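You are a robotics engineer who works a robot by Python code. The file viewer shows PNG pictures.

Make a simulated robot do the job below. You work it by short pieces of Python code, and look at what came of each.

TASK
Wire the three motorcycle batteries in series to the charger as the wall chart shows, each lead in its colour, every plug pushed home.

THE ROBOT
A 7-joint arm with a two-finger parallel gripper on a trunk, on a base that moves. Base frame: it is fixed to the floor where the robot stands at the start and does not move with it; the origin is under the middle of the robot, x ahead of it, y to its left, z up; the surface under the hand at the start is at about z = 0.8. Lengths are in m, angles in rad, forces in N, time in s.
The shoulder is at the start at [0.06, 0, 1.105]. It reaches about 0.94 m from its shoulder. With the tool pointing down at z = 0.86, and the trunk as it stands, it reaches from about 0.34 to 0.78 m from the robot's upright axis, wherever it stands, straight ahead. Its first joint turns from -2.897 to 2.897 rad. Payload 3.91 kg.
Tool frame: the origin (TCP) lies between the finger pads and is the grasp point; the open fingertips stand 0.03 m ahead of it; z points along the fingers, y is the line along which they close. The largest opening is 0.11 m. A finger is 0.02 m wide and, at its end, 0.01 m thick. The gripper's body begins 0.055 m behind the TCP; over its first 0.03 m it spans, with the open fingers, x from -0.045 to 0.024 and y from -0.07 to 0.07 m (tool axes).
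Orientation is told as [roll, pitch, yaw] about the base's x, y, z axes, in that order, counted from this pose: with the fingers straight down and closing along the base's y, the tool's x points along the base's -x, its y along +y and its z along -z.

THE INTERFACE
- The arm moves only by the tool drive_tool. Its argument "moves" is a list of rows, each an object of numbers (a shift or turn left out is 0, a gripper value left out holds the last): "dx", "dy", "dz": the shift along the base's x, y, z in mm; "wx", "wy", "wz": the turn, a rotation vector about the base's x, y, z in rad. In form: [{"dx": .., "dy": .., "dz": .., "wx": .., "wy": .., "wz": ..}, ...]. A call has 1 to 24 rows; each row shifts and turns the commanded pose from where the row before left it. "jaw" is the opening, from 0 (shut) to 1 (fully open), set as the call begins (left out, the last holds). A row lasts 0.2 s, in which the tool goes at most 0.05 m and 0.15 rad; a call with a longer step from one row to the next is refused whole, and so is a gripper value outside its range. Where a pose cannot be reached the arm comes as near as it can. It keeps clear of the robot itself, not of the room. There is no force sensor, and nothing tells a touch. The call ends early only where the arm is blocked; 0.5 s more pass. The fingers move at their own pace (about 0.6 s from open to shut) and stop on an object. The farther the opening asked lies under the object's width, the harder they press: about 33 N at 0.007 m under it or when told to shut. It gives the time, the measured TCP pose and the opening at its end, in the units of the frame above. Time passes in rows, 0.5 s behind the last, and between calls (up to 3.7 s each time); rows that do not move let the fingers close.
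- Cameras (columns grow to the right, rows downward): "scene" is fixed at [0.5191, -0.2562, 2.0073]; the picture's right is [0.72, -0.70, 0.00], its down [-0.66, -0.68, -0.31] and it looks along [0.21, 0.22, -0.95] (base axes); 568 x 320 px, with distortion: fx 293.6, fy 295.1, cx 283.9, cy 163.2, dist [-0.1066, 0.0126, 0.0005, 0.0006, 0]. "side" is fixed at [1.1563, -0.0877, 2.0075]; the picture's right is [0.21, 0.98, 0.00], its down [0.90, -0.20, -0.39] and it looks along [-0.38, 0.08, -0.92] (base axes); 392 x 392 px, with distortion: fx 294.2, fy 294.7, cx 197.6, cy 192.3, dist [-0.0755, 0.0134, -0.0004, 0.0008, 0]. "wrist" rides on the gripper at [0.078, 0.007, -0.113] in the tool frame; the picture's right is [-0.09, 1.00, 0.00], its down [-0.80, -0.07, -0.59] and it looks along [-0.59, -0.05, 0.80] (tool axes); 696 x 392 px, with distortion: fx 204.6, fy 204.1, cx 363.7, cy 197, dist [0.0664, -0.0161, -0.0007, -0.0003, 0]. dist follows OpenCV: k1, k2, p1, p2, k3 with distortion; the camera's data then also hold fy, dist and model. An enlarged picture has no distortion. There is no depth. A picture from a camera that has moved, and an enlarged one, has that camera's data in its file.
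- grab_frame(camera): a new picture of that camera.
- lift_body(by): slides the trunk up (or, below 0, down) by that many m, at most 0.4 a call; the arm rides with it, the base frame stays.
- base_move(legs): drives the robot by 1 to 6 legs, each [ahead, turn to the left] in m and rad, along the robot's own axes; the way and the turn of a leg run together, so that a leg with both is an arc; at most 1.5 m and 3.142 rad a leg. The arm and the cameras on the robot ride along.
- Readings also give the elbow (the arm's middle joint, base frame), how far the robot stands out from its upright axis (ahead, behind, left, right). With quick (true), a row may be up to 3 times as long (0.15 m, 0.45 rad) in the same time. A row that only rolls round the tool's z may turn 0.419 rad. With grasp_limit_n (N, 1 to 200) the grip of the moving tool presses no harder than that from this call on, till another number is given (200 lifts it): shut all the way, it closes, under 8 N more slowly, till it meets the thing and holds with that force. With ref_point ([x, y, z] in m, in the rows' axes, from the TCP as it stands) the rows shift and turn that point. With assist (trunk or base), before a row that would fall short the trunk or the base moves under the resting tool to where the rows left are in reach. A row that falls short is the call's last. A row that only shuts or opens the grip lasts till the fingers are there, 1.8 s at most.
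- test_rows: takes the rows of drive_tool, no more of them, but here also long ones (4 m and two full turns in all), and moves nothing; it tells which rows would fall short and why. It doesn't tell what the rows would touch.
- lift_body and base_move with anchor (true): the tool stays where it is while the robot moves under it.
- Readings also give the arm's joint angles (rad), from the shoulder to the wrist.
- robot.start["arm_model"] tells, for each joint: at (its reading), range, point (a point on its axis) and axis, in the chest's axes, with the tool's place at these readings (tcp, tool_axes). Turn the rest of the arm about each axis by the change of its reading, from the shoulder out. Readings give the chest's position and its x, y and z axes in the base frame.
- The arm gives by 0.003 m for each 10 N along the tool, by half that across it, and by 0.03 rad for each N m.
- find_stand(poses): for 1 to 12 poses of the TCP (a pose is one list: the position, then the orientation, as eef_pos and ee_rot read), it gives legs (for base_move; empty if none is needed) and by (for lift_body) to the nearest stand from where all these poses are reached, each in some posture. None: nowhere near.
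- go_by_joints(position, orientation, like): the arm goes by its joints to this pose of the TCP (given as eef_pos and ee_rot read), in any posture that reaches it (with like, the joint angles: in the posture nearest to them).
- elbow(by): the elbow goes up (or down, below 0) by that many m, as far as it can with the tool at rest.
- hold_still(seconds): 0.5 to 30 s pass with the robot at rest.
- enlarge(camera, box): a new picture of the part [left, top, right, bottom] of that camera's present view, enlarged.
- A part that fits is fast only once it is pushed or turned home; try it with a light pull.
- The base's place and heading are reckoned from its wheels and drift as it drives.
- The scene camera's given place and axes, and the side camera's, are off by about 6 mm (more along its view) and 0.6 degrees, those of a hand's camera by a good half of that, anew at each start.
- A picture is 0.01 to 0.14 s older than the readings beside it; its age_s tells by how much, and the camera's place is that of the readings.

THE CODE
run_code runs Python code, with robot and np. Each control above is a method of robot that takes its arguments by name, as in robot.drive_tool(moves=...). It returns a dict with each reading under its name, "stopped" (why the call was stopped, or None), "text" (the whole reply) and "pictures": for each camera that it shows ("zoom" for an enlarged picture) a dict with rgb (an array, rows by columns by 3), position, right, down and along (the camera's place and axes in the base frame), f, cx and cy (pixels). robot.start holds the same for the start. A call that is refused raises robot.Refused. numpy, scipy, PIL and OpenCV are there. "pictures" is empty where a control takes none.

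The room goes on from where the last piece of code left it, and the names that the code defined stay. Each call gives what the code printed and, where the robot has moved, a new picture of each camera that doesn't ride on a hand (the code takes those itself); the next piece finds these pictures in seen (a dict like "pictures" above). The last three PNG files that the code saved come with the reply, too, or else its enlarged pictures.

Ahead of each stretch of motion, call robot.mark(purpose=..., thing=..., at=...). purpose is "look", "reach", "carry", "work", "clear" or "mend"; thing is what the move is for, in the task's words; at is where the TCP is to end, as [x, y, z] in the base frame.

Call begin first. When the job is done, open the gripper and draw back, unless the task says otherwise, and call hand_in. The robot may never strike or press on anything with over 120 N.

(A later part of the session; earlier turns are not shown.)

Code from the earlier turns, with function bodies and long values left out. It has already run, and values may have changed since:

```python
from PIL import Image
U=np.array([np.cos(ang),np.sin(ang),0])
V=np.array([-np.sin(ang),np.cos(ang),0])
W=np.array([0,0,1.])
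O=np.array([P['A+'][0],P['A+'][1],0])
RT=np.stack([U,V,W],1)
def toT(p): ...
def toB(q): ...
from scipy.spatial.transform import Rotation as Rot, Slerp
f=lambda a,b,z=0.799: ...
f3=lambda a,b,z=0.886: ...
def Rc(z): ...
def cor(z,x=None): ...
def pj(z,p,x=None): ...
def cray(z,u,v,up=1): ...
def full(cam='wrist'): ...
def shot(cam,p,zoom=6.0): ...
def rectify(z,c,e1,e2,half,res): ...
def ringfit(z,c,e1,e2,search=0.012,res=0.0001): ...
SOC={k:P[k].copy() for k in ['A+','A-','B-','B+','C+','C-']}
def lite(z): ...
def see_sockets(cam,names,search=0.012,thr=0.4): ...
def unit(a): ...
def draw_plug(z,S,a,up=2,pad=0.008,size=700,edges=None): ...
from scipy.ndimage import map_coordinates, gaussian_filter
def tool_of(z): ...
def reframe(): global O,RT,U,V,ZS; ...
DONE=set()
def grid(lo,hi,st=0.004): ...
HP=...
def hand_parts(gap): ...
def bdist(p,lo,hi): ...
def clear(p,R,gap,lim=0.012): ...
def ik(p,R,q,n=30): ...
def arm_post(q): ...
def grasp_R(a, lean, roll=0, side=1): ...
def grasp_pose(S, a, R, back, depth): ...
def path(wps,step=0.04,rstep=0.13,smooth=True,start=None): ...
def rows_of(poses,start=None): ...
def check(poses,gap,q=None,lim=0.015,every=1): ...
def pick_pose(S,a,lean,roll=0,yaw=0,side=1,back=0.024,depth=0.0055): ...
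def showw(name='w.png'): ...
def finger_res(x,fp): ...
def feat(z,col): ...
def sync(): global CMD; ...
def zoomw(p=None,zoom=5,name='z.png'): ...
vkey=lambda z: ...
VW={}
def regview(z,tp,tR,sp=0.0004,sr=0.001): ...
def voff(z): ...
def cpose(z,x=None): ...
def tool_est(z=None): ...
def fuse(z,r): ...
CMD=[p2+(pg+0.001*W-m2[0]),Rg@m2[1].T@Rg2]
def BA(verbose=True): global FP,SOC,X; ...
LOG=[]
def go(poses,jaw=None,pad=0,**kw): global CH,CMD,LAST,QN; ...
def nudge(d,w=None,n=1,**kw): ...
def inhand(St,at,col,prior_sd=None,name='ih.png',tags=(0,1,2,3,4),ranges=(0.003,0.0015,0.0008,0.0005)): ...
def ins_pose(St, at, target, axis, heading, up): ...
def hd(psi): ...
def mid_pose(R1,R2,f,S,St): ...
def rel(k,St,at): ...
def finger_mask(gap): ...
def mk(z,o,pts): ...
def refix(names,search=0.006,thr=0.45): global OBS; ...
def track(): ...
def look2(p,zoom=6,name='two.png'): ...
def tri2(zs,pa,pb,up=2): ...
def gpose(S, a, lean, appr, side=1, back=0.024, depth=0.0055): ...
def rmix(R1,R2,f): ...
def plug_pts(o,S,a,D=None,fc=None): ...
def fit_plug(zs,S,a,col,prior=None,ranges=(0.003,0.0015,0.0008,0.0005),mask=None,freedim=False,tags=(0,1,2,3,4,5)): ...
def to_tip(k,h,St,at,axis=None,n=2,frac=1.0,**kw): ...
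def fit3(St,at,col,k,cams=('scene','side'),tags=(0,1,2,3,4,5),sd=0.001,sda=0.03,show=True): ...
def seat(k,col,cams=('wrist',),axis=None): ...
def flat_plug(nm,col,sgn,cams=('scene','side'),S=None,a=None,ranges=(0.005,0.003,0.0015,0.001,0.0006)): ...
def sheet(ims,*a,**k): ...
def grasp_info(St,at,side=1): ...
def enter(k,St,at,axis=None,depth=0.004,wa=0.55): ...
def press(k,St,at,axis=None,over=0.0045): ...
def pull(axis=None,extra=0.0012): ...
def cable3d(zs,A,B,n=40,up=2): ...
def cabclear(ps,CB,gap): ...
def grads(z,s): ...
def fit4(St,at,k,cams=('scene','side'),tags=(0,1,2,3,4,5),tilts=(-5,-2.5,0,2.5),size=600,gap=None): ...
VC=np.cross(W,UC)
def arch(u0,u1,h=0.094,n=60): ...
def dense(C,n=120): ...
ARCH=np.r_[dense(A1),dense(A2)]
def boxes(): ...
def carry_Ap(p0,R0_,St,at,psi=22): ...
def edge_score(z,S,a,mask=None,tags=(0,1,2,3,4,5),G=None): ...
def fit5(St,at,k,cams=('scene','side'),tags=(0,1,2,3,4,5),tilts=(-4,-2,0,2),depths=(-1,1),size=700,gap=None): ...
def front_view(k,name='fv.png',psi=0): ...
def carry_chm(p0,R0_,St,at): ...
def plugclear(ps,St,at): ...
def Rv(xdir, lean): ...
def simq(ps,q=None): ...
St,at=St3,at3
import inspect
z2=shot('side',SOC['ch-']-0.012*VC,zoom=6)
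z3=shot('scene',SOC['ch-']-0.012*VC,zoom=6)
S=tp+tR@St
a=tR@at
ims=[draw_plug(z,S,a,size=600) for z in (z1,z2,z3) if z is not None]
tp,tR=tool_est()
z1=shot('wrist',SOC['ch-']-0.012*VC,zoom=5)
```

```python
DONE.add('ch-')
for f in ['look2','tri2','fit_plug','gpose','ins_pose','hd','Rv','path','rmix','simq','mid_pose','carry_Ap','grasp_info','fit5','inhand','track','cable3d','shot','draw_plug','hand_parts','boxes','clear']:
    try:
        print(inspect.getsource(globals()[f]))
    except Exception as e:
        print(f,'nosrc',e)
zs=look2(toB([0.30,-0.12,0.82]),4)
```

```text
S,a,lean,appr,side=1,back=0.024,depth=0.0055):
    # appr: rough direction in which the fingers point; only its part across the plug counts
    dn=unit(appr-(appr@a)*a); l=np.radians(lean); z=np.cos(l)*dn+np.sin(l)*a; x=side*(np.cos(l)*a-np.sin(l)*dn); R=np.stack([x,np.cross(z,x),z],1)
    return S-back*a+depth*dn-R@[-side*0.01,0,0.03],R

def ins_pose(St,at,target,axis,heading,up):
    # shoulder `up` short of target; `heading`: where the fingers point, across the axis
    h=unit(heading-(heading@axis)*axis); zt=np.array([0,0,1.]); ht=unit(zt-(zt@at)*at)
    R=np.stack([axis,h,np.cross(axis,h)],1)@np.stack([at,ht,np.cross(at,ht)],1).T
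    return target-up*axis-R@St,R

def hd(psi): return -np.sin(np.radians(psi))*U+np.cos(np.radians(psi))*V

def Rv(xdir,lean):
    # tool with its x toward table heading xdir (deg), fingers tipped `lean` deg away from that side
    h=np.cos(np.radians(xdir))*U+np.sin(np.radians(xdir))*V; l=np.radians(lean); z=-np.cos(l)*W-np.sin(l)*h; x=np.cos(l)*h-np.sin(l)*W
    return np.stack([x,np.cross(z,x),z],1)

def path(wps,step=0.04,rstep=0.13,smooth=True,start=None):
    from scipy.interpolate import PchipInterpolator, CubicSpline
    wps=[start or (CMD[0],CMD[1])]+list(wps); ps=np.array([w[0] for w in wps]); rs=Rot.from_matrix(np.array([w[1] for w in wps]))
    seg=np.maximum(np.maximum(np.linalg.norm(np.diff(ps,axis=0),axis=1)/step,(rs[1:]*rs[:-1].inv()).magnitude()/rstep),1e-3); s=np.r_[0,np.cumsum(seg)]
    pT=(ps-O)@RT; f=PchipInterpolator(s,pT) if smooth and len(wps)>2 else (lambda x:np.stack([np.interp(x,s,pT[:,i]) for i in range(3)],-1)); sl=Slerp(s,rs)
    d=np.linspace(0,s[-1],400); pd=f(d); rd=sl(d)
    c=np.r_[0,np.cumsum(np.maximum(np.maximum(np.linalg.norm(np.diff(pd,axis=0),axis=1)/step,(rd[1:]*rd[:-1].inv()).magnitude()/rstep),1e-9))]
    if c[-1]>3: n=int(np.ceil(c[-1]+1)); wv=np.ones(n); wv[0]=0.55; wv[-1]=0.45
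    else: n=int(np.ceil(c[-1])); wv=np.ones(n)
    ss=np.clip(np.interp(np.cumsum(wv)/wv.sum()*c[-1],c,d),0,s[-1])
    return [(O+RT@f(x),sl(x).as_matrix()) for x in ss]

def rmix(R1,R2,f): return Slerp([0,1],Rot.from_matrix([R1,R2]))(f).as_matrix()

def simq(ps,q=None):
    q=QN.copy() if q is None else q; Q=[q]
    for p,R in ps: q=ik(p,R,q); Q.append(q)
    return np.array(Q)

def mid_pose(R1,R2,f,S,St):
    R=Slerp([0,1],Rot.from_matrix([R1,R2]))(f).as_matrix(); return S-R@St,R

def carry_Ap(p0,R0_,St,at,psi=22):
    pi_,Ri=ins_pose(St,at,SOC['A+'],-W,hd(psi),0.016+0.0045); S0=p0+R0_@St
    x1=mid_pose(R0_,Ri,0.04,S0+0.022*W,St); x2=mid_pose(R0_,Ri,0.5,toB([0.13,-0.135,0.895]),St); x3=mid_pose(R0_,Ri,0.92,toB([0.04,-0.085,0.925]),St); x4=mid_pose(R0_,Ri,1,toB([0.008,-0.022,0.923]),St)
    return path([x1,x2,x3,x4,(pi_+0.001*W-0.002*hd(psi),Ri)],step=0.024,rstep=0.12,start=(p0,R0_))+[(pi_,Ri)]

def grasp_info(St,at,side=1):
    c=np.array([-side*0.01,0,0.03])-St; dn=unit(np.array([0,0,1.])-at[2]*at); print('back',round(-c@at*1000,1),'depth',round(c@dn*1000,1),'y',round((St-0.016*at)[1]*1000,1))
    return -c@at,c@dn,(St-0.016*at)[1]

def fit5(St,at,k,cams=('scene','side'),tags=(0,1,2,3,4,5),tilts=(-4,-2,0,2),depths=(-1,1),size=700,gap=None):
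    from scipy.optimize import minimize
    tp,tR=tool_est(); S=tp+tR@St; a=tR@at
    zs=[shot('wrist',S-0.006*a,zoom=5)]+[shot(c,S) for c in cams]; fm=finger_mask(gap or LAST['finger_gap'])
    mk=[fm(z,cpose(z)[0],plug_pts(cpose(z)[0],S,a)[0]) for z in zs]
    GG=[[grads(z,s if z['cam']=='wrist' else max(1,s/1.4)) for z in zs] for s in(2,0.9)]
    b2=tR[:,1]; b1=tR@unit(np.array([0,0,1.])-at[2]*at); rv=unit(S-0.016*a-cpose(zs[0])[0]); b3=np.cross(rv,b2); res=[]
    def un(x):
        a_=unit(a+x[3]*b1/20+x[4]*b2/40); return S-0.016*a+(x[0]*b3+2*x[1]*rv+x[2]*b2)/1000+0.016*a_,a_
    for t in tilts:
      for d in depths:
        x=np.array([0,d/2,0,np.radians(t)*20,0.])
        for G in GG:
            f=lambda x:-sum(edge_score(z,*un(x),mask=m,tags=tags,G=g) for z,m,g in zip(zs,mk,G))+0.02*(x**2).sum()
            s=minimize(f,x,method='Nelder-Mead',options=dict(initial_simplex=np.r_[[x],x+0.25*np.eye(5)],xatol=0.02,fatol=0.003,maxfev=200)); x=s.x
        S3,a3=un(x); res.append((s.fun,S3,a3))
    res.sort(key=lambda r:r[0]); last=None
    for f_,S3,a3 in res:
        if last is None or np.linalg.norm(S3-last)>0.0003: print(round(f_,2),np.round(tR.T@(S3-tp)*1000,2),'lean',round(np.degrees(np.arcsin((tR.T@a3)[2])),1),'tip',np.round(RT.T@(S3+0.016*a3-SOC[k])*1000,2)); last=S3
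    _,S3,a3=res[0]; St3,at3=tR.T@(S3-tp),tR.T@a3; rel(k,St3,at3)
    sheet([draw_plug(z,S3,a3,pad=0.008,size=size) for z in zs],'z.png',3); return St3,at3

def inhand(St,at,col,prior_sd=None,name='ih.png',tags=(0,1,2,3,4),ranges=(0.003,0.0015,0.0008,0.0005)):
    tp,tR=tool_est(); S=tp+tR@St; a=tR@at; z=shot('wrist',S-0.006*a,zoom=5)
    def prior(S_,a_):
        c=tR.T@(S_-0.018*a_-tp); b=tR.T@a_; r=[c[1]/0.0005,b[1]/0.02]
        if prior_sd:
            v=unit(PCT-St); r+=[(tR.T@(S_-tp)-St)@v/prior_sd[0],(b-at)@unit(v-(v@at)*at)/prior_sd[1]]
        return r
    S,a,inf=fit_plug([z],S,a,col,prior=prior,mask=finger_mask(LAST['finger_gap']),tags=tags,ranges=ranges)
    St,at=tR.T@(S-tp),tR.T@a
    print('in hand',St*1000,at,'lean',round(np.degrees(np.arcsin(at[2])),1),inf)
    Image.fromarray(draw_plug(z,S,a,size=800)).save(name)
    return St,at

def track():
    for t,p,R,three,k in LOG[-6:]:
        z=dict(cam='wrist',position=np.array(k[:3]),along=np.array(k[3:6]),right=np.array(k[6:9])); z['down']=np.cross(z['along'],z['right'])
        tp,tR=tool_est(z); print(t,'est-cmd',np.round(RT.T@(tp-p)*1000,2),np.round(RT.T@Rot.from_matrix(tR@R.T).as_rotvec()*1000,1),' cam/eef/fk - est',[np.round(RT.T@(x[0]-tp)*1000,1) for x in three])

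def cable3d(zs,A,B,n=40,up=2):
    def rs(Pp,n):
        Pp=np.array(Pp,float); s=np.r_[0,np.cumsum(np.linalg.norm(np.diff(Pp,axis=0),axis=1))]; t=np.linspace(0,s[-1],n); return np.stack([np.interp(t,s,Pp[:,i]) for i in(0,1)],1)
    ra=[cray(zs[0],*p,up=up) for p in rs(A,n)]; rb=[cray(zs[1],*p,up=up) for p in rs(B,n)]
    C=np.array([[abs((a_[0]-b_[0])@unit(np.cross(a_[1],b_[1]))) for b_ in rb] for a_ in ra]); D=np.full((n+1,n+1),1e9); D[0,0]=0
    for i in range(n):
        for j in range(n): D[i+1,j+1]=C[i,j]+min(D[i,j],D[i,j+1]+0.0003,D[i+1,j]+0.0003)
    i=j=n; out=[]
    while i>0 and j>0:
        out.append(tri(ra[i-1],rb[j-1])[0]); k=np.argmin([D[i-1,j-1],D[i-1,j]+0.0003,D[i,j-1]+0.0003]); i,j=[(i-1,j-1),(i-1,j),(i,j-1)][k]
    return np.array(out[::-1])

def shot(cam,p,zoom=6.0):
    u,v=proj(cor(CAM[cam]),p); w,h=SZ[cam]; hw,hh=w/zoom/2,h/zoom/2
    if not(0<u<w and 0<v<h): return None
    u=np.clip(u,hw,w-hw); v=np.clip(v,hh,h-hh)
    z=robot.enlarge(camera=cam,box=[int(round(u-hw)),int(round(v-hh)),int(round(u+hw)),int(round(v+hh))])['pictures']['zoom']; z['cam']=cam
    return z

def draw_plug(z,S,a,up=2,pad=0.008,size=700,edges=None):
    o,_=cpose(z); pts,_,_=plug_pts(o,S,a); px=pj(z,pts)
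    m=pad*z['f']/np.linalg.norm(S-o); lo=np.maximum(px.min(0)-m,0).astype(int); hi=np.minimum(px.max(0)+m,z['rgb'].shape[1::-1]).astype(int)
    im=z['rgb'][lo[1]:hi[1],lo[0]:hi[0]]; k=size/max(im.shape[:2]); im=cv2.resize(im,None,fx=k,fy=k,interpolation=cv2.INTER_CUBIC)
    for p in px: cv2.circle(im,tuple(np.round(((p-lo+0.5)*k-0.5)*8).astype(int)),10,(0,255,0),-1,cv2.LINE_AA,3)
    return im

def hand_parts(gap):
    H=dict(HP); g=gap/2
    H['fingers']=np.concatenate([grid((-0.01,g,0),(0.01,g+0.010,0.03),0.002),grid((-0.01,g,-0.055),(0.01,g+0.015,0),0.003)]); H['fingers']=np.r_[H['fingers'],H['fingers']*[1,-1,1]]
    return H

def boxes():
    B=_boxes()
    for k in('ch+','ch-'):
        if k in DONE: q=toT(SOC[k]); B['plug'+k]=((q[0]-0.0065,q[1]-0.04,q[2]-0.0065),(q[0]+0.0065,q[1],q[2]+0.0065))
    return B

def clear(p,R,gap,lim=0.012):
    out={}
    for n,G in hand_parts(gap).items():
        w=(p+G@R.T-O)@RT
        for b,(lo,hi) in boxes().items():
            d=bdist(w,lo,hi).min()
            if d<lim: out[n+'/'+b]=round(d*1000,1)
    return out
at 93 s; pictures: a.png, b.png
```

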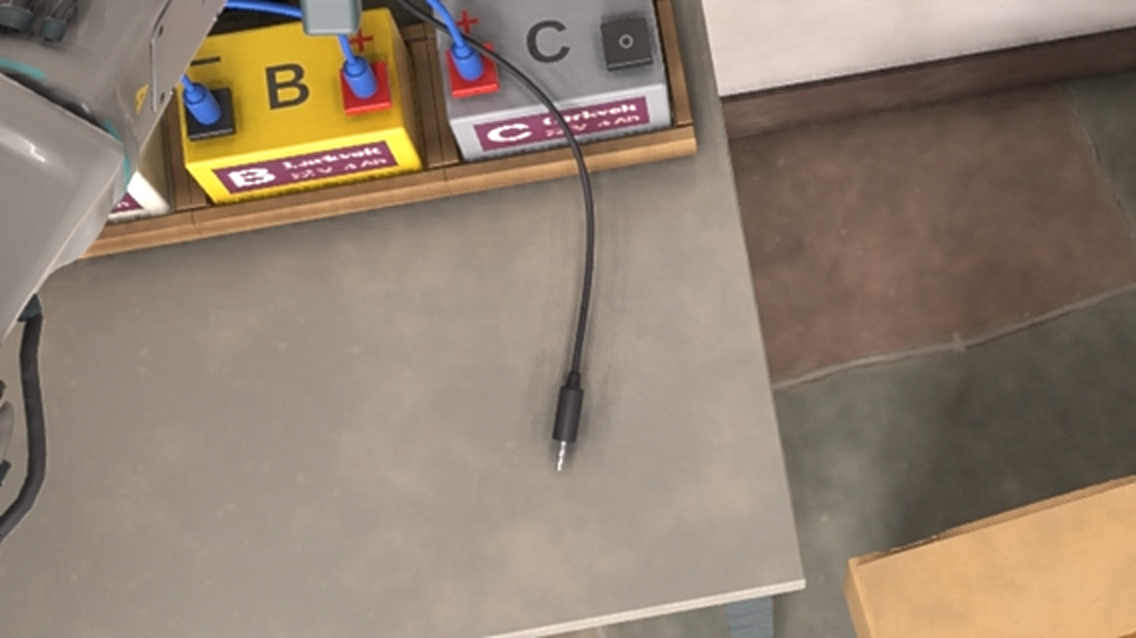

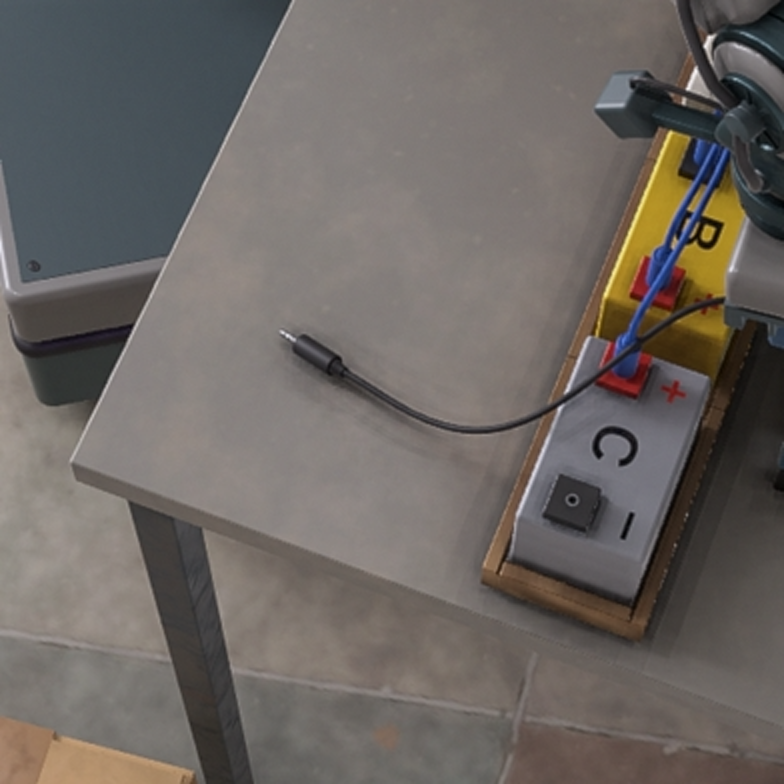

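```python
tip=tri2(zs,(560,470),(279,331)); tail=tri2(zs,(572,381),(341,369)); print(tip,tail)
CB=cable3d(zs,[(572,381),(581,330),(589,270),(590,220),(584,165),(566,128),(535,90),(498,60),(455,35),(410,10)],[(341,369),(385,397),(425,420),(470,431),(515,422),(560,402),(600,372),(640,340),(680,316),(715,301)])
print(np.round([toT(p) for p in CB[::3]],3))
```

```text
(array([ 0.5811, -0.0231,  0.8031]), [0.0, 0.0]) (array([0.6165, 0.0056, 0.8135]), [0.0002, 0.0002])
[[ 0.292 -0.152  0.813]
 [ 0.299 -0.138  0.825]
 [ 0.304 -0.12   0.826]
 [ 0.309 -0.102  0.828]
 [ 0.314 -0.087  0.841]
 [ 0.315 -0.069  0.848]
 [ 0.317 -0.057  0.867]
 [ 0.313 -0.042  0.88 ]
 [ 0.306 -0.029  0.893]
 [ 0.297 -0.018  0.906]
 [ 0.286 -0.008  0.917]
 [ 0.274  0.001  0.924]
 [ 0.26   0.011  0.928]
 [ 0.247  0.021  0.93 ]
 [ 0.241  0.028  0.929]]
at 93 s; pictures: none, as the robot has not moved
```

```python
a0=unit(tip[0]-tail[0]); S0=tip[0]-0.016*a0; print(toT(S0),RT.T@a0,np.linalg.norm(tip[0]-tail[0]))
zs6=[shot('scene',S0),shot('side',S0)]
Sk,ak,inf=fit_plug(zs6,S0,a0,'black'); print(toT(Sk),RT.T@ak,inf,'tip',toT(Sk+0.016*ak), 'heading',np.degrees(np.arctan2(ak@V,ak@U)),'tilt',np.degrees(np.arcsin(-ak[2])))
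sheet([draw_plug(z,Sk,ak,size=700,pad=0.015) for z in zs6],'z.png',2)
print(np.round([toT(p) for p in ARCH[::max(1,len(ARCH)//30)]],3))
print(boxes()); print({k:(v.min(0),v.max(0)) for k,v in HP.items()})
```

```text
[ 0.2828 -0.1807  0.8067] [-0.2915 -0.9304 -0.2221] 0.04670218740415323
[ 0.2825 -0.1811  0.8058] [-0.3237 -0.9029 -0.2828] {'sd': array([0.09, 0.13, 0.31, 0.22, 0.31]), 'D': '', 'rms': 0.51} tip [ 0.2773 -0.1955  0.8013] heading -109.721918797857 tilt 16.429039274510306
[[ 0.14  -0.001  0.932]
 [ 0.136  0.001  0.95 ]
 [ 0.138  0.004  0.966]
 [ 0.144  0.006  0.979]
 [ 0.154  0.009  0.991]
 [ 0.166  0.012  1.   ]
 [ 0.181  0.014  1.007]
 [ 0.197  0.015  1.01 ]
 [ 0.213  0.016  1.01 ]
 [ 0.228  0.014  1.007]
 [ 0.242  0.012  1.001]
 [ 0.254  0.01   0.991]
 [ 0.262  0.007  0.977]
 [ 0.267  0.004  0.962]
 [ 0.27   0.001  0.945]
 [ 0.083 -0.001  0.939]
 [ 0.082  0.001  0.955]
 [ 0.085  0.002  0.972]
 [ 0.09   0.005  0.987]
 [ 0.1    0.007  0.999]
 [ 0.112  0.01   1.007]
 [ 0.127  0.011  1.011]
 [ 0.142  0.012  1.01 ]
 [ 0.155  0.012  1.006]
 [ 0.169  0.011  1.   ]
 [ 0.184  0.009  0.994]
 [ 0.197  0.007  0.986]
 [ 0.207  0.005  0.975]
 [ 0.214  0.002  0.961]
 [ 0.217 -0.     0.945]]
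{'table': ((-0.046, -0.277, 0.78), (0.398, 0.232, 0.8)), 'tray': ((-0.03, -0.0365, 0.8), (0.38, 0.06, 0.8180000000000001)), 'charger': ((0.012, 0.084, 0.8), (0.275, 0.22, np.float64(1.001242567657651))), 'post': ((-0.1, -0.165, 0), (-0.056, -0.115, 2.0)), 'rack': ((-0.5, -0.16, 0), (-0.062, 0.24, 2.0)), 'A': ((-0.0175, -0.026, 0.8), (0.0975, 0.046, np.float64(0.8837425676576511))), 'B': ((0.11750000000000001, -0.026, 0.8), (0.2325, 0.046, np.float64(0.8837425676576511))), 'C': ((0.2525, -0.026, 0.8), (0.36750000000000005, 0.046, np.float64(0.8837425676576511))), 'A+': ((np.float64(-0.012), np.float64(-0.012), np.float64(0.8832425676576511)), (np.float64(0.012), np.float64(0.012), np.float64(0.8932425676576511))), 'plugA+': ((np.float64(-0.0065), np.float64(-0.0065), np.float64(0.8932425676576511)), (np.float64(0.0065), np.float64(0.0065), np.float64(0.9382425676576511))), 'A-': ((np.float64(0.0679945462258207), np.float64(-0.011969794826405403), np.float64(0.8832425676576511)), (np.float64(0.09199454622582069), np.float64(0.012030205173594597), np.float64(0.8932425676576511))), 'plugA-': ((np.float64(0.07349454622582069), np.float64(-0.006469794826405402), np.float64(0.8932425676576511)), (np.float64(0.0864945462258207), np.float64(0.006530205173594598), np.float64(0.9382425676576511))), 'B-': ((np.float64(0.1229465104682003), np.float64(-0.011985734859677077), np.float64(0.8832425676576511)), (np.float64(0.14694651046820031), np.float64(0.012014265140322923), np.float64(0.8932425676576511))), 'plugB-': ((np.float64(0.1284465104682003), np.float64(-0.006485734859677076), np.float64(0.8932425676576511)), (np.float64(0.1414465104682003), np.float64(0.006514265140322923), np.float64(0.9382425676576511))), 'B+': ((np.float64(0.20292618197375864), np.float64(-0.011993550039878108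), np.float64(0.8832425676576511)), (np.float64(0.22692618197375866), np.float64(0.012006449960121892), np.float64(0.8932425676576511))), 'plugB+': ((np.float64(0.20842618197375865), np.float64(-0.0064935500398781085), np.float64(0.8932425676576511)), (np.float64(0.22142618197375866), np.float64(0.006506449960121891), np.float64(0.9382425676576511))), 'C+': ((np.float64(0.2578954807255892), np.float64(-0.011970810426126488), np.float64(0.8832425676576511)), (np.float64(0.28189548072558923), np.float64(0.012029189573873512), np.float64(0.8932425676576511))), 'plugC+': ((np.float64(0.2633954807255892), np.float64(-0.006470810426126488), np.float64(0.8932425676576511)), (np.float64(0.2763954807255892), np.float64(0.0065291895738735116), np.float64(0.9382425676576511))), 'C-': ((np.float64(0.33789200033672184), np.float64(-0.011999999999999983), np.float64(0.8832425676576511)), (np.float64(0.36189200033672186), np.float64(0.012000000000000018), np.float64(0.8932425676576511))), 'plugch+': ((np.float64(0.045414847506750275), np.float64(0.045191827404946754), np.float64(0.9312738527737675)), (np.float64(0.05841484750675027), np.float64(0.08519182740494675), np.float64(0.9442738527737674))), 'plugch-': ((np.float64(0.22526768661134064), np.float64(0.05013239311535484), np.float64(0.9312965976579749)), (np.float64(0.23826768661134065), np.float64(0.09013239311535484), np.float64(0.9442965976579748)))}
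{'rail': (array([-0.023, -0.057, -0.079]), array([ 0.023,  0.057, -0.055])), 'housing': (array([-0.029, -0.058, -0.13 ]), array([ 0.029,  0.058, -0.078])), 'box': (array([-0.045, -0.017, -0.11 ]), array([-0.02 ,  0.017, -0.059])), 'cam': (array([ 0.03  , -0.0081, -0.1455]), array([ 0.1082,  0.0235, -0.1023])), 'neck': (array([-0.045, -0.045, -0.19 ]), array([ 0.045,  0.045, -0.13 ]))}
at 93 s; pictures: z.png
```

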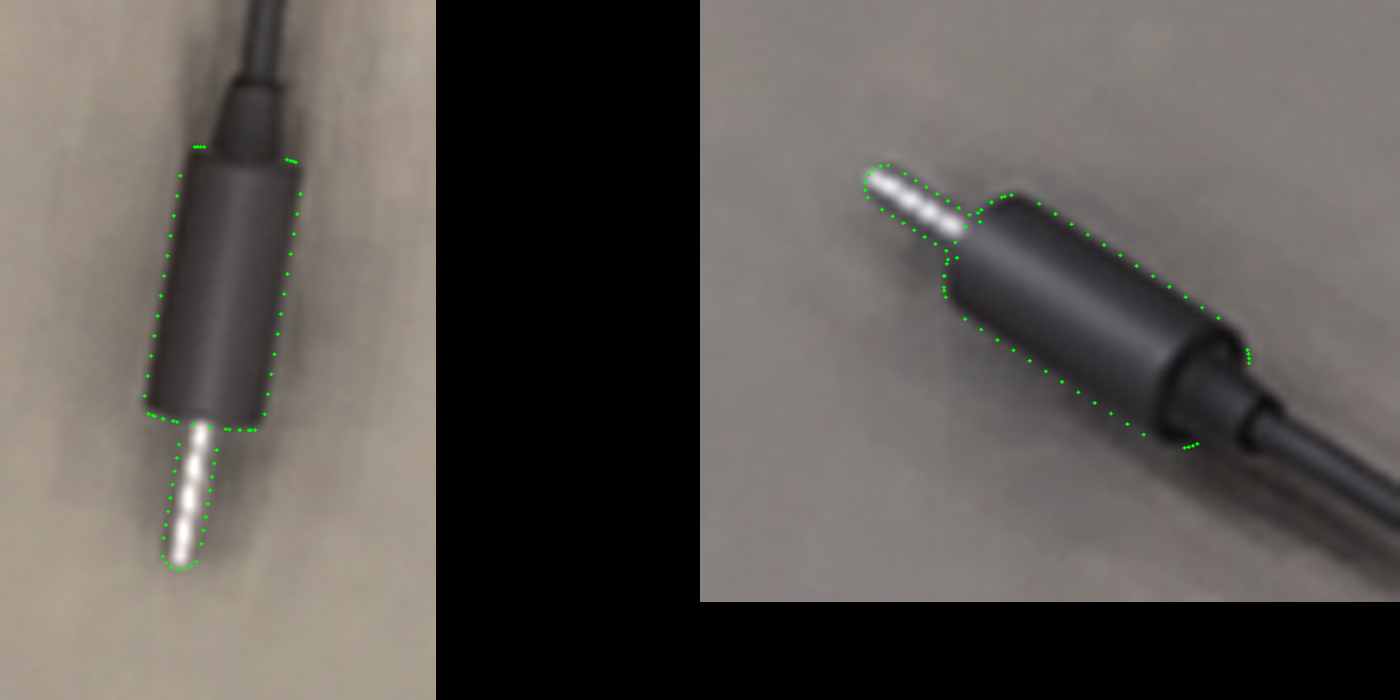

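```python
pg,Rg=gpose(Sk,ak,20,-W,side=1,back=0.024,depth=0.008)
print(toT(pg),RT.T@Rg, 'lowest', min(((pg+Rg@np.array([x,0,0.03]))[2]) for x in(-0.01,0.01)))
p0=CMD[0]+0.002*VC; R0=CMD[1]
ph=pg+0.028*W
wps=[(p0+0.022*W-0.002*VC,R0),(toB([0.283,0.052,1.003]),rmix(R0,Rg,0.1)),(toB([0.318,0.0,1.005]),rmix(R0,Rg,0.3)),(toB([0.308,-0.10,0.955]),rmix(R0,Rg,0.75)),(ph+0.02*W,Rg),(ph,Rg)]
ps=path(wps,step=0.032,rstep=0.12,start=(p0,R0))
qh=check(ps,0.026)
cabclear(ps,ARCH,0.026); CBd=dense(CB) if 'dense' in globals() else CB
cabclear(ps,CBd,0.026)
Stg,atg=Rg.T@(Sk-pg),Rg.T@ak; print(Stg*1000,atg)
for psi in(-20,0,20):
    pi_,Ri=ins_pose(Stg,atg,SOC['C-'],-W,hd(psi),0.0205); q=simq(path([(pg,Rg),(pi_,Ri)],start=ps[-1]),qh)[-1]; print(psi,toT(pi_),np.round(np.degrees(q)),clear(pi_,Ri,0.012,0.03)); cabclear([(pi_,Ri)],ARCH,0.012)
```

```text
[ 0.2883 -0.1649  0.8355] [[-0.3368 -0.9413 -0.021 ]
 [-0.9395  0.3375 -0.0586]
 [ 0.0623  0.     -0.9981]] lowest 0.804963991767291
0 [0.232 0.071 0.979] [ -4  54  27  66 -20  58 -28] rack 0.152 {'fingers/charger': np.float64(-1.5), 'fingers/plugch-': np.float64(7.2)}
1 [0.253 0.063 0.997] [ -3  54  27  62 -20  62 -30] rack 0.157 {'fingers/charger': np.float64(7.0)}
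2 [0.283 0.052 1.003] [ -2  56  27  57 -20  66 -32] rack 0.164 {}
3 [0.305 0.03  1.004] [  0  56  26  56 -19  67 -33] rack 0.174 {}
4 [0.318 0.001 1.005] [  3  55  25  60 -19  67 -32] rack 0.186 {}
5 [ 0.317 -0.03   0.998] [  5  52  24  66 -19  64 -30] rack 0.197 {}
6 [ 0.314 -0.058  0.984] [  7  50  23  72 -19  61 -29] rack 0.205 {}
7 [ 0.31  -0.084  0.967] [  9  49  22  78 -19  58 -27] rack 0.212 {}
8 [ 0.306 -0.11   0.948] [ 10  48  21  83 -19  54 -25] rack 0.218 {}
9 [ 0.299 -0.134  0.929] [ 11  47  20  88 -20  51 -24] rack 0.224 {}
10 [ 0.292 -0.156  0.907] [ 12  47  18  92 -21  47 -22] rack 0.227 {}
11 [ 0.288 -0.165  0.878] [ 11  49  17  93 -21  44 -20] rack 0.225 {}
12 [ 0.288 -0.165  0.864] [ 11  51  16  93 -22  42 -20] rack 0.224 {}
cable ['rai32', 'fin36', 'fin32', 'fin25', 'fin30', 'fin35', 'fin51', 'rai67', 'rai82', 'box97', 'box111', 'nec110', 'nec107']
cable ['fin43', 'fin47', 'fin50', 'fin52', 'fin55', 'fin52', 'fin52', 'fin60', 'fin69', 'fin72', 'fin56', 'fin32', 'fin21']
[15.2888 -0.     30.6909] [0.9397 0.     0.342 ]
-20 [ 0.3418 -0.0222  0.9387] [ 43.  73.  57. 101. -36. -18. -35.] {'fingers/C-': np.float64(25.8)}
cable ['rai51']
0 [ 0.3499 -0.0236  0.9387] [ 49.  92.  78.  87. -27.  19. -69.] {'fingers/C-': np.float64(25.8)}
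cable ['fin63']
20 [ 0.358  -0.0222  0.9387] [ 41.  93.  79.  66. -15.  50. -89.] {'fingers/C-': np.float64(25.8)}
cable ['fin62']
at 93 s; pictures: none, as the robot has not moved
```

```python
robot.mark(purpose='clear',thing='black plug in charger minus socket',at=[float(x) for x in ps[0][0]])
r=go([(p0,R0)],jaw=0.21)
if not r['stopped'] and r['finger_gap']>0.018:
    robot.mark(purpose='reach',thing='free plug of the black lead',at=[float(x) for x in pg])
    r=go(ps,jaw=0.21)
    zsw=[shot('wrist',Sk-0.006*ak,zoom=5),shot('scene',Sk),shot('side',Sk)]
    sheet([draw_plug(z,Sk,ak,size=600,pad=0.015) for z in zsw],'z.png',3)
    showw()
```

```text
t 93.9 tcp [0.233  0.0731 0.9615] err mm [ 0.98  0.72 -0.26] rot mrad [ 34.5 -15.9 289.8] gap 0.0226 q [ -5  56  27  66 -21  57 -28] rack 0.151 chest z 1.1049
t 96.9 tcp [ 0.2885 -0.1639  0.8633] err mm [ 0.21  1.   -0.23] rot mrad [ 46.7  25.  289.5] gap 0.0226 q [ 11  51  16  93 -21  43 -21] rack 0.224 chest z 1.1039
at 97 s; pictures: scene, side, z.png, w.png
```

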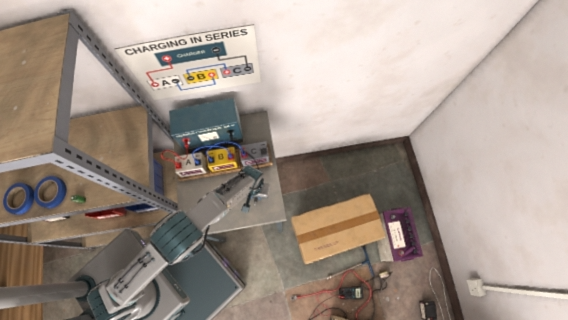

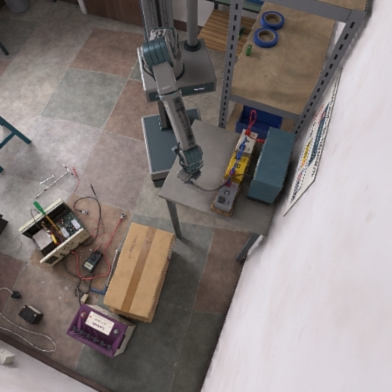

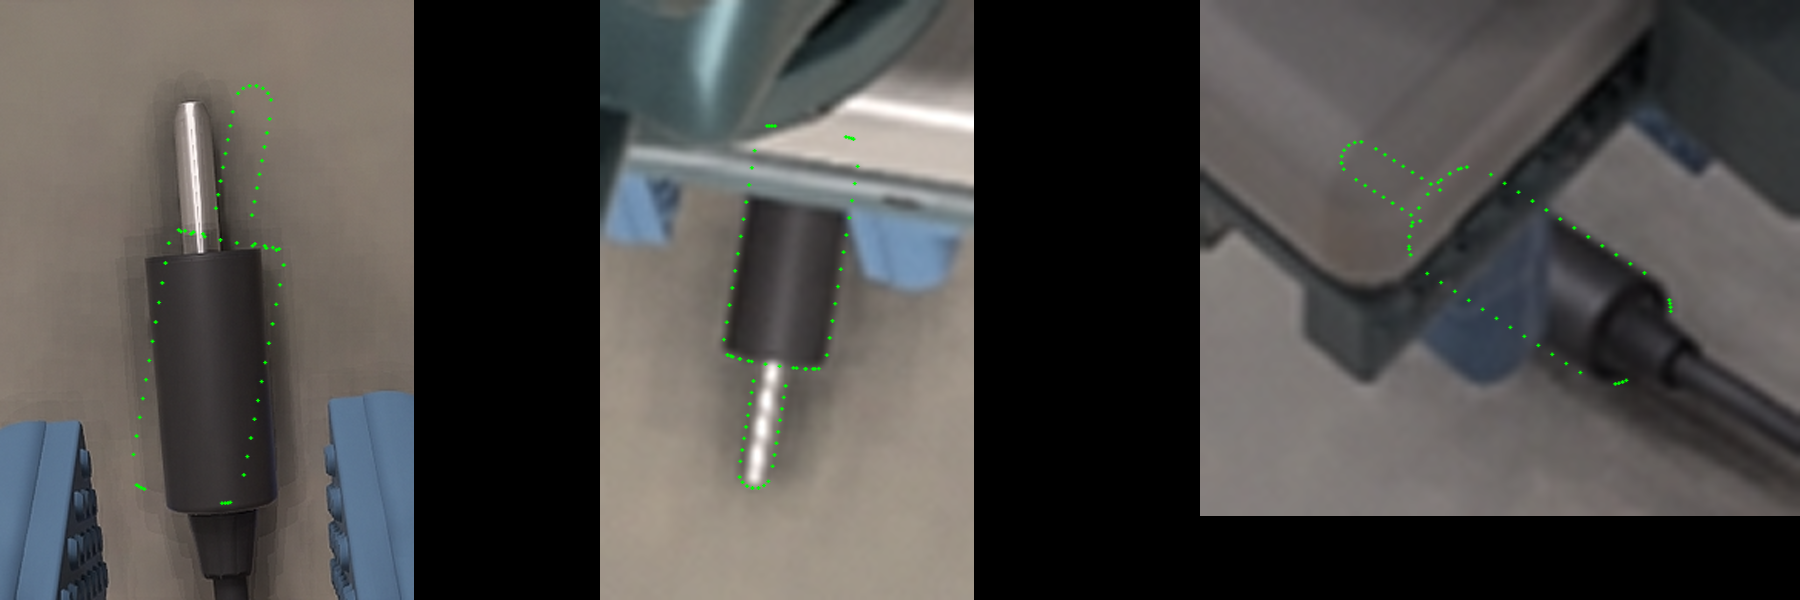

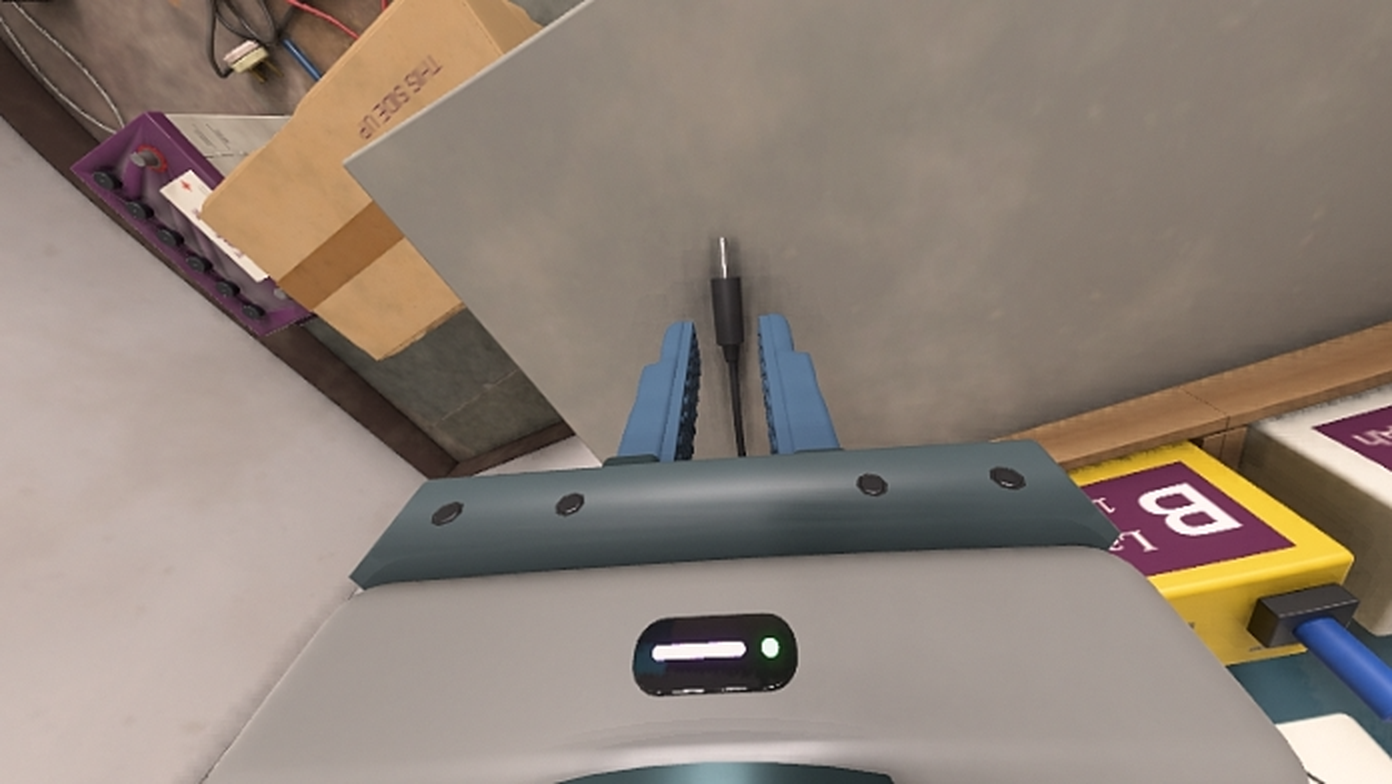

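```python
import types
mine=['R0','p0','a0','S0','tip','tail','CB','CBd','ph','pg','Rg','Sk','ak','zs6','wps','ps','qh','Stg','atg','zsw','zA','z1','z2','z3','S','a','f','l','ims','inf','psi','q','pi_','Ri','zs','tp','tR','r']
import dis
def gl(code):
    s={i.argval for i in dis.get_instructions(code) if i.opname=='LOAD_GLOBAL'}
    for c in code.co_consts:
        if isinstance(c,types.CodeType): s|=gl(c)
    return s
for n_,f_ in list(globals().items()):
    if isinstance(f_,types.FunctionType) and f_.__globals__ is globals():
        u_=gl(f_.__code__)&set(mine)
        if u_: print(n_,u_)
```

```text
rpy2R {'R0'}
R2rpy {'R0'}
mk {'S'}
at 97 s; pictures: none, as the robot has not moved
```

```python
R0=np.diag([-1.,1,-1])
z=full(); tp,tR,three=fuse(z,LAST); regview(z,tp,tR)
VW.pop(LOG[-2][4],None); LOG.pop(-2); LOG[-1]=(LOG[-1][0],LOG[-1][1],LOG[-1][2],three,vkey(z))
print('err mm',np.round(RT.T@(tp-CMD[0])*1000,2),'rot mrad',np.round(RT.T@Rot.from_matrix(tR@CMD[1].T).as_rotvec()*1000,1))
zw=shot('wrist',Sk-0.006*ak,zoom=5)
Sk2,ak2,inf=fit_plug([zw]+zs6,Sk,ak,'black',tags=(0,1,2,3,4)); print(toT(Sk2),RT.T@ak2,inf,'tip',toT(Sk2+0.016*ak2), 'heading',np.degrees(np.arctan2(ak2@V,ak2@U)),'tilt',np.degrees(np.arcsin(-ak2[2])))
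def pri(S_,a_): return [(S_[2]-0.8062)/0.0003,((S_+0.015*a_)[2]-0.8018)/0.0003]
Sk3,ak3,inf=fit_plug([zw],Sk2,ak2,'black',prior=pri,tags=(0,1,2,3,4)); print(toT(Sk3),RT.T@ak3,inf,'tip',toT(Sk3+0.016*ak3), 'heading',np.degrees(np.arctan2(ak3@V,ak3@U)),'tilt',np.degrees(np.arcsin(-ak3[2])))
tp,tR=tool_est()
for S_,a_ in((Sk2,ak2),(Sk3,ak3)): print('in tool',tR.T@(S_-0.016*a_-tp)*1000,tR.T@a_)
sheet([draw_plug(z,Sk2,ak2,size=600,pad=0.015) for z in [zw]+zs6],'z.png',3)
```

```text
err mm [ 0.21  1.   -0.23] rot mrad [3.1 2.6 3.1]
[ 0.2821 -0.1806  0.8049] [-0.3302 -0.8982 -0.2902] {'sd': array([0.04, 0.03, 0.11, 0.03, 0.03]), 'D': '', 'rms': 0.68} tip [ 0.2769 -0.1949  0.8002] heading -110.18804235350181 tilt 16.871122173930818
[ 0.2822 -0.1803  0.8049] [-0.3395 -0.9176 -0.2065] {'sd': array([0.07, 0.05, 0.15, 0.08, 0.25]), 'D': '', 'rms': 0.84} tip [ 0.2768 -0.195   0.8016] heading -110.30446446565445 tilt 11.916882006642396
in tool [-0.7262  0.0927 53.8329] [0.9377 0.0098 0.3474]
in tool [-1.4122  0.0552 55.0735] [0.9641 0.0123 0.2651]
at 97 s; pictures: z.png
```

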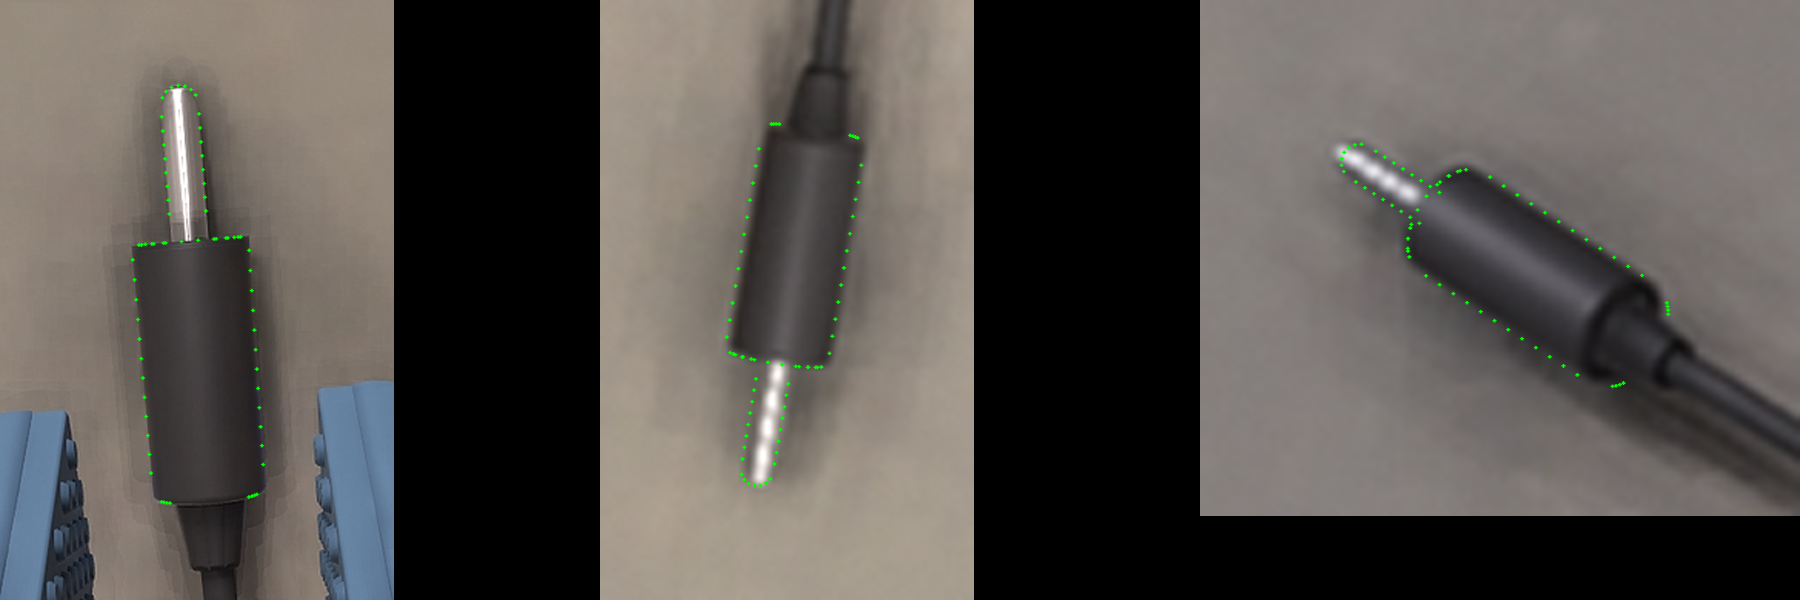

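```python
Sg=Sk2+0.0005*W; ag=unit(ak2+ak)
pg,Rg=gpose(Sg,ag,20,-W,side=1,back=0.024,depth=0.008)
e_=tp-CMD[0]; eR=tR@CMD[1].T
pc,Rc_=pg-0.7*e_,Rot.from_rotvec(-0.7*Rot.from_matrix(eR).as_rotvec()).as_matrix()@Rg
print(toT(pc),RT.T@(pc-CMD[0])*1000)
robot.mark(purpose='reach',thing='free plug of the black lead',at=[float(x) for x in pg])
r=go([(CMD[0]+0.6*(pc-CMD[0]),Rc_),(pc,Rc_)])
tp,tR=tool_est(); St,at=tR.T@(Sg-tp),tR.T@ag; print(St*1000,at); grasp_info(St,at,1)
if abs((St-0.016*at)[1])<0.0015:
    r=go([],jaw=0,pad=2)
    tp,tR=tool_est(); Stg,atg=tR.T@(Sg-tp),tR.T@ag; print(Stg*1000,atg,np.degrees(np.arcsin(atg[2])))
    Sti,ati=inhand(Stg,atg,'black',prior_sd=(0.0005,0.02))
```

```text
[ 0.2878 -0.1652  0.8353] [ -0.5066  -0.3174 -28.2456]
t 97.7 tcp [ 0.2886 -0.1646  0.835 ] err mm [ 0.78  0.68 -0.3 ] rot mrad [ 0.9  6.  -1.4] gap 0.0226 q [ 10  54  15  92 -22  40 -19] rack 0.222 chest z 1.1039
[15.4139  0.4391 30.6073] [ 0.9388 -0.0045  0.3444]
back 24.1 depth 8.2 y 0.5
t 98.5 tcp [ 0.2878 -0.1643  0.8363] err mm [0.01 0.91 1.06] rot mrad [ 0.9 -0.2  0.3] gap 0.0115 q [ 10  54  15  92 -22  40 -19] rack 0.221 chest z 1.1038
[15.3477 -0.1605 31.9295] [ 0.9395 -0.0011  0.3425] 20.0275563566747
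in hand [14.2117 -0.0609 32.8281] [ 0.9183 -0.0006  0.3959] lean 23.3 {'sd': array([0.09, 0.06, 0.17, 0.11, 0.26]), 'D': '', 'rms': 0.4}
at 99 s; pictures: scene, side, ih.png
```

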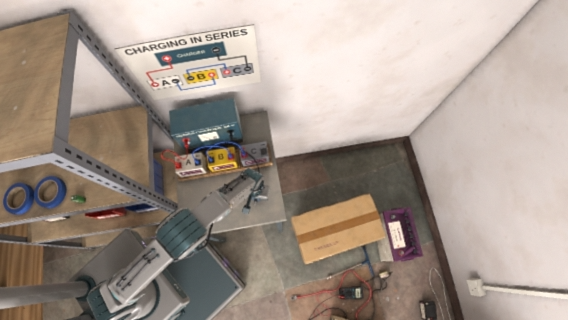

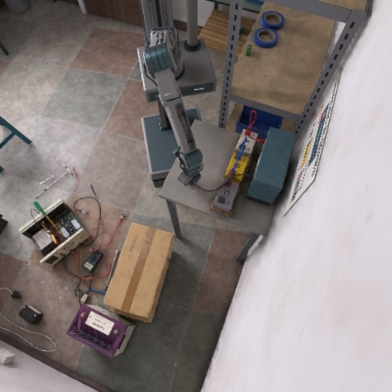

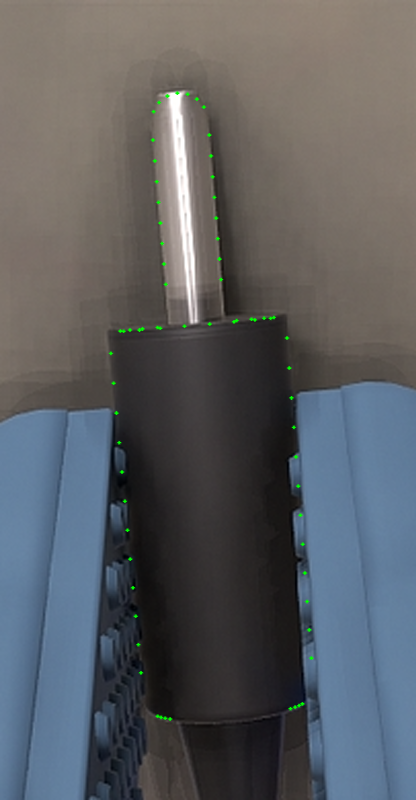

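```python
St=np.array([0.01525,0,0.0315]); at=unit([np.cos(np.radians(20)),0,np.sin(np.radians(20))])
from scipy.optimize import minimize as _min
from scipy.spatial import cKDTree as _KD
A_=toT(SOC['ch-']-0.037*VC); dA_=RT.T@(-VC)
pts_=np.array([A_]+[toT(p) for p in CB[::-1][2:]]); pts_=np.r_[pts_[:1],gaussian_filter(pts_[1:],(1.5,0),mode='nearest'),[toT(Sg-0.037*ag)]]
s_=np.r_[0,np.cumsum(np.linalg.norm(np.diff(pts_,axis=0),axis=1))]; Lc=s_[-1]; print('len',Lc)
NN=28; X0=np.stack([np.interp(np.linspace(0,Lc,NN+1),s_,pts_[:,i]) for i in range(3)],1)
AT_=np.array([toT(p) for p in ARCH]); AT_=np.r_[AT_,[[0.27,0,z_] for z_ in np.arange(0.92,0.95,0.002)]]; KDA=_KD(AT_)
BX=[(np.array(lo,float),np.array(hi,float)) for k_,(lo,hi) in boxes().items() if k_ in('table','tray','C','C+','C-','plugC+','B','charger')]
def rod(X,p,R,Lg=0.13,hand=True):
    l0=Lc/NN; B=toT(p+R@(St-0.037*at)); dB=RT.T@(R@at)
    HG=np.concatenate([G for G in hand_parts(0.012).values()]); HT=(p+HG@R.T-O)@RT; KH=_KD(HT)
    def E(x):
        P_=np.r_[[A_-l0*dA_,A_],x.reshape(-1,3)*l0,[B,B+l0*dB]]; G=np.zeros_like(P_)
        d2=P_[2:]-2*P_[1:-1]+P_[:-2]; wt=np.ones(len(d2)); wt[[0,-1]]=2; e=0.5*(wt*(d2**2).sum(1)).sum()/l0**2; g=wt[:,None]*d2/l0**2; G[2:]+=g; G[1:-1]-=2*g; G[:-2]+=g
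        d=np.diff(P_,axis=0); n=np.linalg.norm(d,axis=1); e+=0.5*30*((n/l0-1)**2).sum(); g=30*((n/l0-1)/l0/n)[:,None]*d; G[1:]+=g; G[:-1]-=g
        e+=P_[:,2].sum()*l0**2/Lg**3; G[:,2]+=l0**2/Lg**3
        Q=np.r_[P_[2:-2],0.5*(P_[2:-3]+P_[3:-2])]; GQ=np.zeros_like(Q)
        for kd,pp,rad in[(KDA,AT_,0.006)]+([(KH,HT,0.005)] if hand else []):
            dd,ii=kd.query(Q); pen=np.maximum(rad-dd,0); e+=0.5*3*((pen/l0)**2).sum(); GQ-=3*(pen/l0**2/np.maximum(dd,1e-6))[:,None]*(Q-pp[ii])
        for lo,hi in BX:
            v=Q-np.clip(Q,lo,hi); dd=np.linalg.norm(v,axis=1); pen=np.maximum(0.004-dd,0); e+=0.5*3*((pen/l0)**2).sum(); GQ-=3*(pen/l0**2/np.maximum(dd,1e-6))[:,None]*v
        m=len(P_)-4; G[2:-2]+=GQ[:m]; G[2:-3]+=0.5*GQ[m:]; G[3:-2]+=0.5*GQ[m:]
        return e,(G[2:-2]*l0).ravel()
    s=_min(E,(X[1:-1]/l0).ravel(),jac=True,method='L-BFGS-B',options=dict(maxiter=1500,ftol=1e-13,gtol=1e-7))
    Xn=np.r_[[A_],s.x.reshape(-1,3)*l0,[B]]
    return Xn,KH.query(Xn[:-3])[0].min()
for Lg in(0.06,0.09,0.13):
    X,dh=rod(X0,CMD[0],CMD[1],Lg); print(Lg,np.round(np.abs(X-X0).max(0)*1000,1),np.round((X-X0)[::4,2]*1000))
```

```text
len 0.27835912148825376
0.06 [5.3 9.8 9.4] [ 0. -2. -9. -3. -3. -2. -1. -1.]
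0.09 [5.8 9.5 5.7] [ 0.  1. -6. -3. -1.  2.  1. -1.]
0.13 [6.4 9.3 4.1] [ 0.  2. -3. -1.  0.  4.  2. -1.]
at 99 s; pictures: none, as the robot has not moved
```

```python
def carry_Cm(psi,yaw_first=0):
    pi_,Ri=ins_pose(St,at,SOC['C-'],-W,hd(psi),0.016+0.0045); Ra=CMD[1]; Sa=CMD[0]+Ra@St
    x1=mid_pose(Ra,Ri,0.04,Sa+0.022*W,St); x2=mid_pose(Ra,Ri,0.5,toB([0.322,-0.135,0.893]),St); x3=mid_pose(Ra,Ri,0.92,toB([0.352,-0.065,0.923]),St); x4=mid_pose(Ra,Ri,1,toB([0.352,-0.02,0.921]),St)
    return path([x1,x2,x3,x4,(pi_+0.001*W-0.002*hd(psi),Ri)],step=0.024,rstep=0.12)+[(pi_,Ri)]
from PIL import ImageDraw
def plot3(Xs,p,R,name):
    im=Image.new('RGB',(1500,600),'white'); d=ImageDraw.Draw(im); HT=(p+np.concatenate(list(hand_parts(0.012).values()))@R.T-O)@RT
    for k_,(i,j,oi,oj) in enumerate([(0,1,0.17,-0.24),(1,2,-0.2,0.78),(0,2,0.17,0.78)]):
        f=lambda q:(500*k_+(q[i]-oi)*1600,600-(q[j]-oj)*1600)
        for q in HT[::7]: x,y=f(q); d.point((x,y),fill='gray')
        for lo,hi in BX: a,b=f(lo),f(hi); d.rectangle([max(min(a[0],b[0]),500*k_),min(a[1],b[1]),min(max(a[0],b[0]),500*k_+499),max(a[1],b[1])],outline='orange')
        for q in AT_[::3]:
            x,y=f(q)
            if x>500*k_: d.ellipse([x-1,y-1,x+1,y+1],fill='blue')
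        for n_,X in enumerate(Xs): d.line([f(q) for q in X],fill='black' if n_==len(Xs)-1 else (120,200,120),width=3 if n_==len(Xs)-1 else 1)
    im.save(name)
for psi,nm in((0,'a.png'),(20,'b.png')):
    pc_=carry_Cm(psi); X=X0; Xs=[]; dh_=[]; pr=(CMD[0],CMD[1])
    for p,R in pc_:
        for fr in(0.5,1): X,dh=rod(X,pr[0]+fr*(p-pr[0]),rmix(pr[1],R,fr),0.1)
        pr=(p,R); Xs.append(X); dh_.append(round(dh*1000))
    print(psi,dh_); plot3(Xs,*pc_[-1],nm); check(pc_,0.012,lim=0.03,every=2); plugclear(pc_,St,at)
```

```text
0 [38, 38, 38, 37, 37, 37, 37, 37, 38, 38, 38, 38, 38, 38, 38, 38]
0 [ 0.287 -0.166  0.848] [ 11  52  16  94 -22  39 -20] rack 0.226 {'fingers/table': np.float64(17.3)}
2 [ 0.293 -0.164  0.884] [ 20  47  24  99 -18  32 -29] rack 0.256 {}
4 [ 0.309 -0.153  0.911] [ 32  48  35 100 -15  26 -40] rack 0.286 {}
6 [ 0.324 -0.139  0.929] [ 43  54  47 100 -13  22 -50] rack 0.299 {}
8 [ 0.339 -0.121  0.942] [ 51  64  58  98 -13  20 -60] rack 0.299 {}
10 [ 0.351 -0.097  0.95 ] [ 54  76  68  95 -14  19 -70] rack 0.299 {}
12 [ 0.352 -0.058  0.948] [ 52  86  74  90 -16  19 -76] rack 0.299 {}
14 [ 0.35  -0.026  0.94 ] [ 49  89  75  87 -16  18 -78] rack 0.299 {'fingers/C-': np.float64(27.0)}
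15 [ 0.35  -0.024  0.939] [ 48  89  75  87 -16  18 -78] rack 0.299 {'fingers/C-': np.float64(26.0)}
plug clearance [10.2, 28.7, 42.3, 54.5, 65.3, 74.3, 81.3, 86.0, 79.7, 68.7, 57.2, 41.0, 24.2, 9.4, 5.6, 4.6]
20 [38, 38, 38, 38, 37, 37, 38, 37, 37, 38, 38, 38, 38, 38, 38, 38, 38]
0 [ 0.287 -0.166  0.848] [ 11  52  16  94 -22  39 -21] rack 0.227 {'fingers/table': np.float64(17.2)}
2 [ 0.292 -0.164  0.882] [ 21  49  25  97 -18  35 -32] rack 0.259 {}
4 [ 0.307 -0.154  0.907] [ 33  51  36  97 -14  33 -45] rack 0.288 {}
6 [ 0.324 -0.142  0.925] [ 42  57  47  94 -12  34 -58] rack 0.299 {}
8 [ 0.338 -0.127  0.938] [ 48  65  57  89 -10  37 -69] rack 0.299 {}
10 [ 0.353 -0.108  0.947] [ 50  75  64  82  -9  42 -79] rack 0.299 {}
12 [ 0.36  -0.079  0.95 ] [ 48  85  71  74  -7  48 -89] rack 0.299 {}
14 [ 0.36  -0.034  0.944] [ 42  89  74  67  -7  50 -93] rack 0.299 {}
16 [ 0.358 -0.023  0.939] [ 40  90  74  65  -7  50 -93] rack 0.299 {'fingers/C-': np.float64(26.0)}
plug clearance [10.2, 28.2, 41.2, 52.6, 62.6, 71.2, 78.3, 84.2, 84.2, 77.3, 66.9, 56.3, 40.4, 24.0, 9.4, 5.6, 4.6]
at 99 s; pictures: a.png, b.png
```

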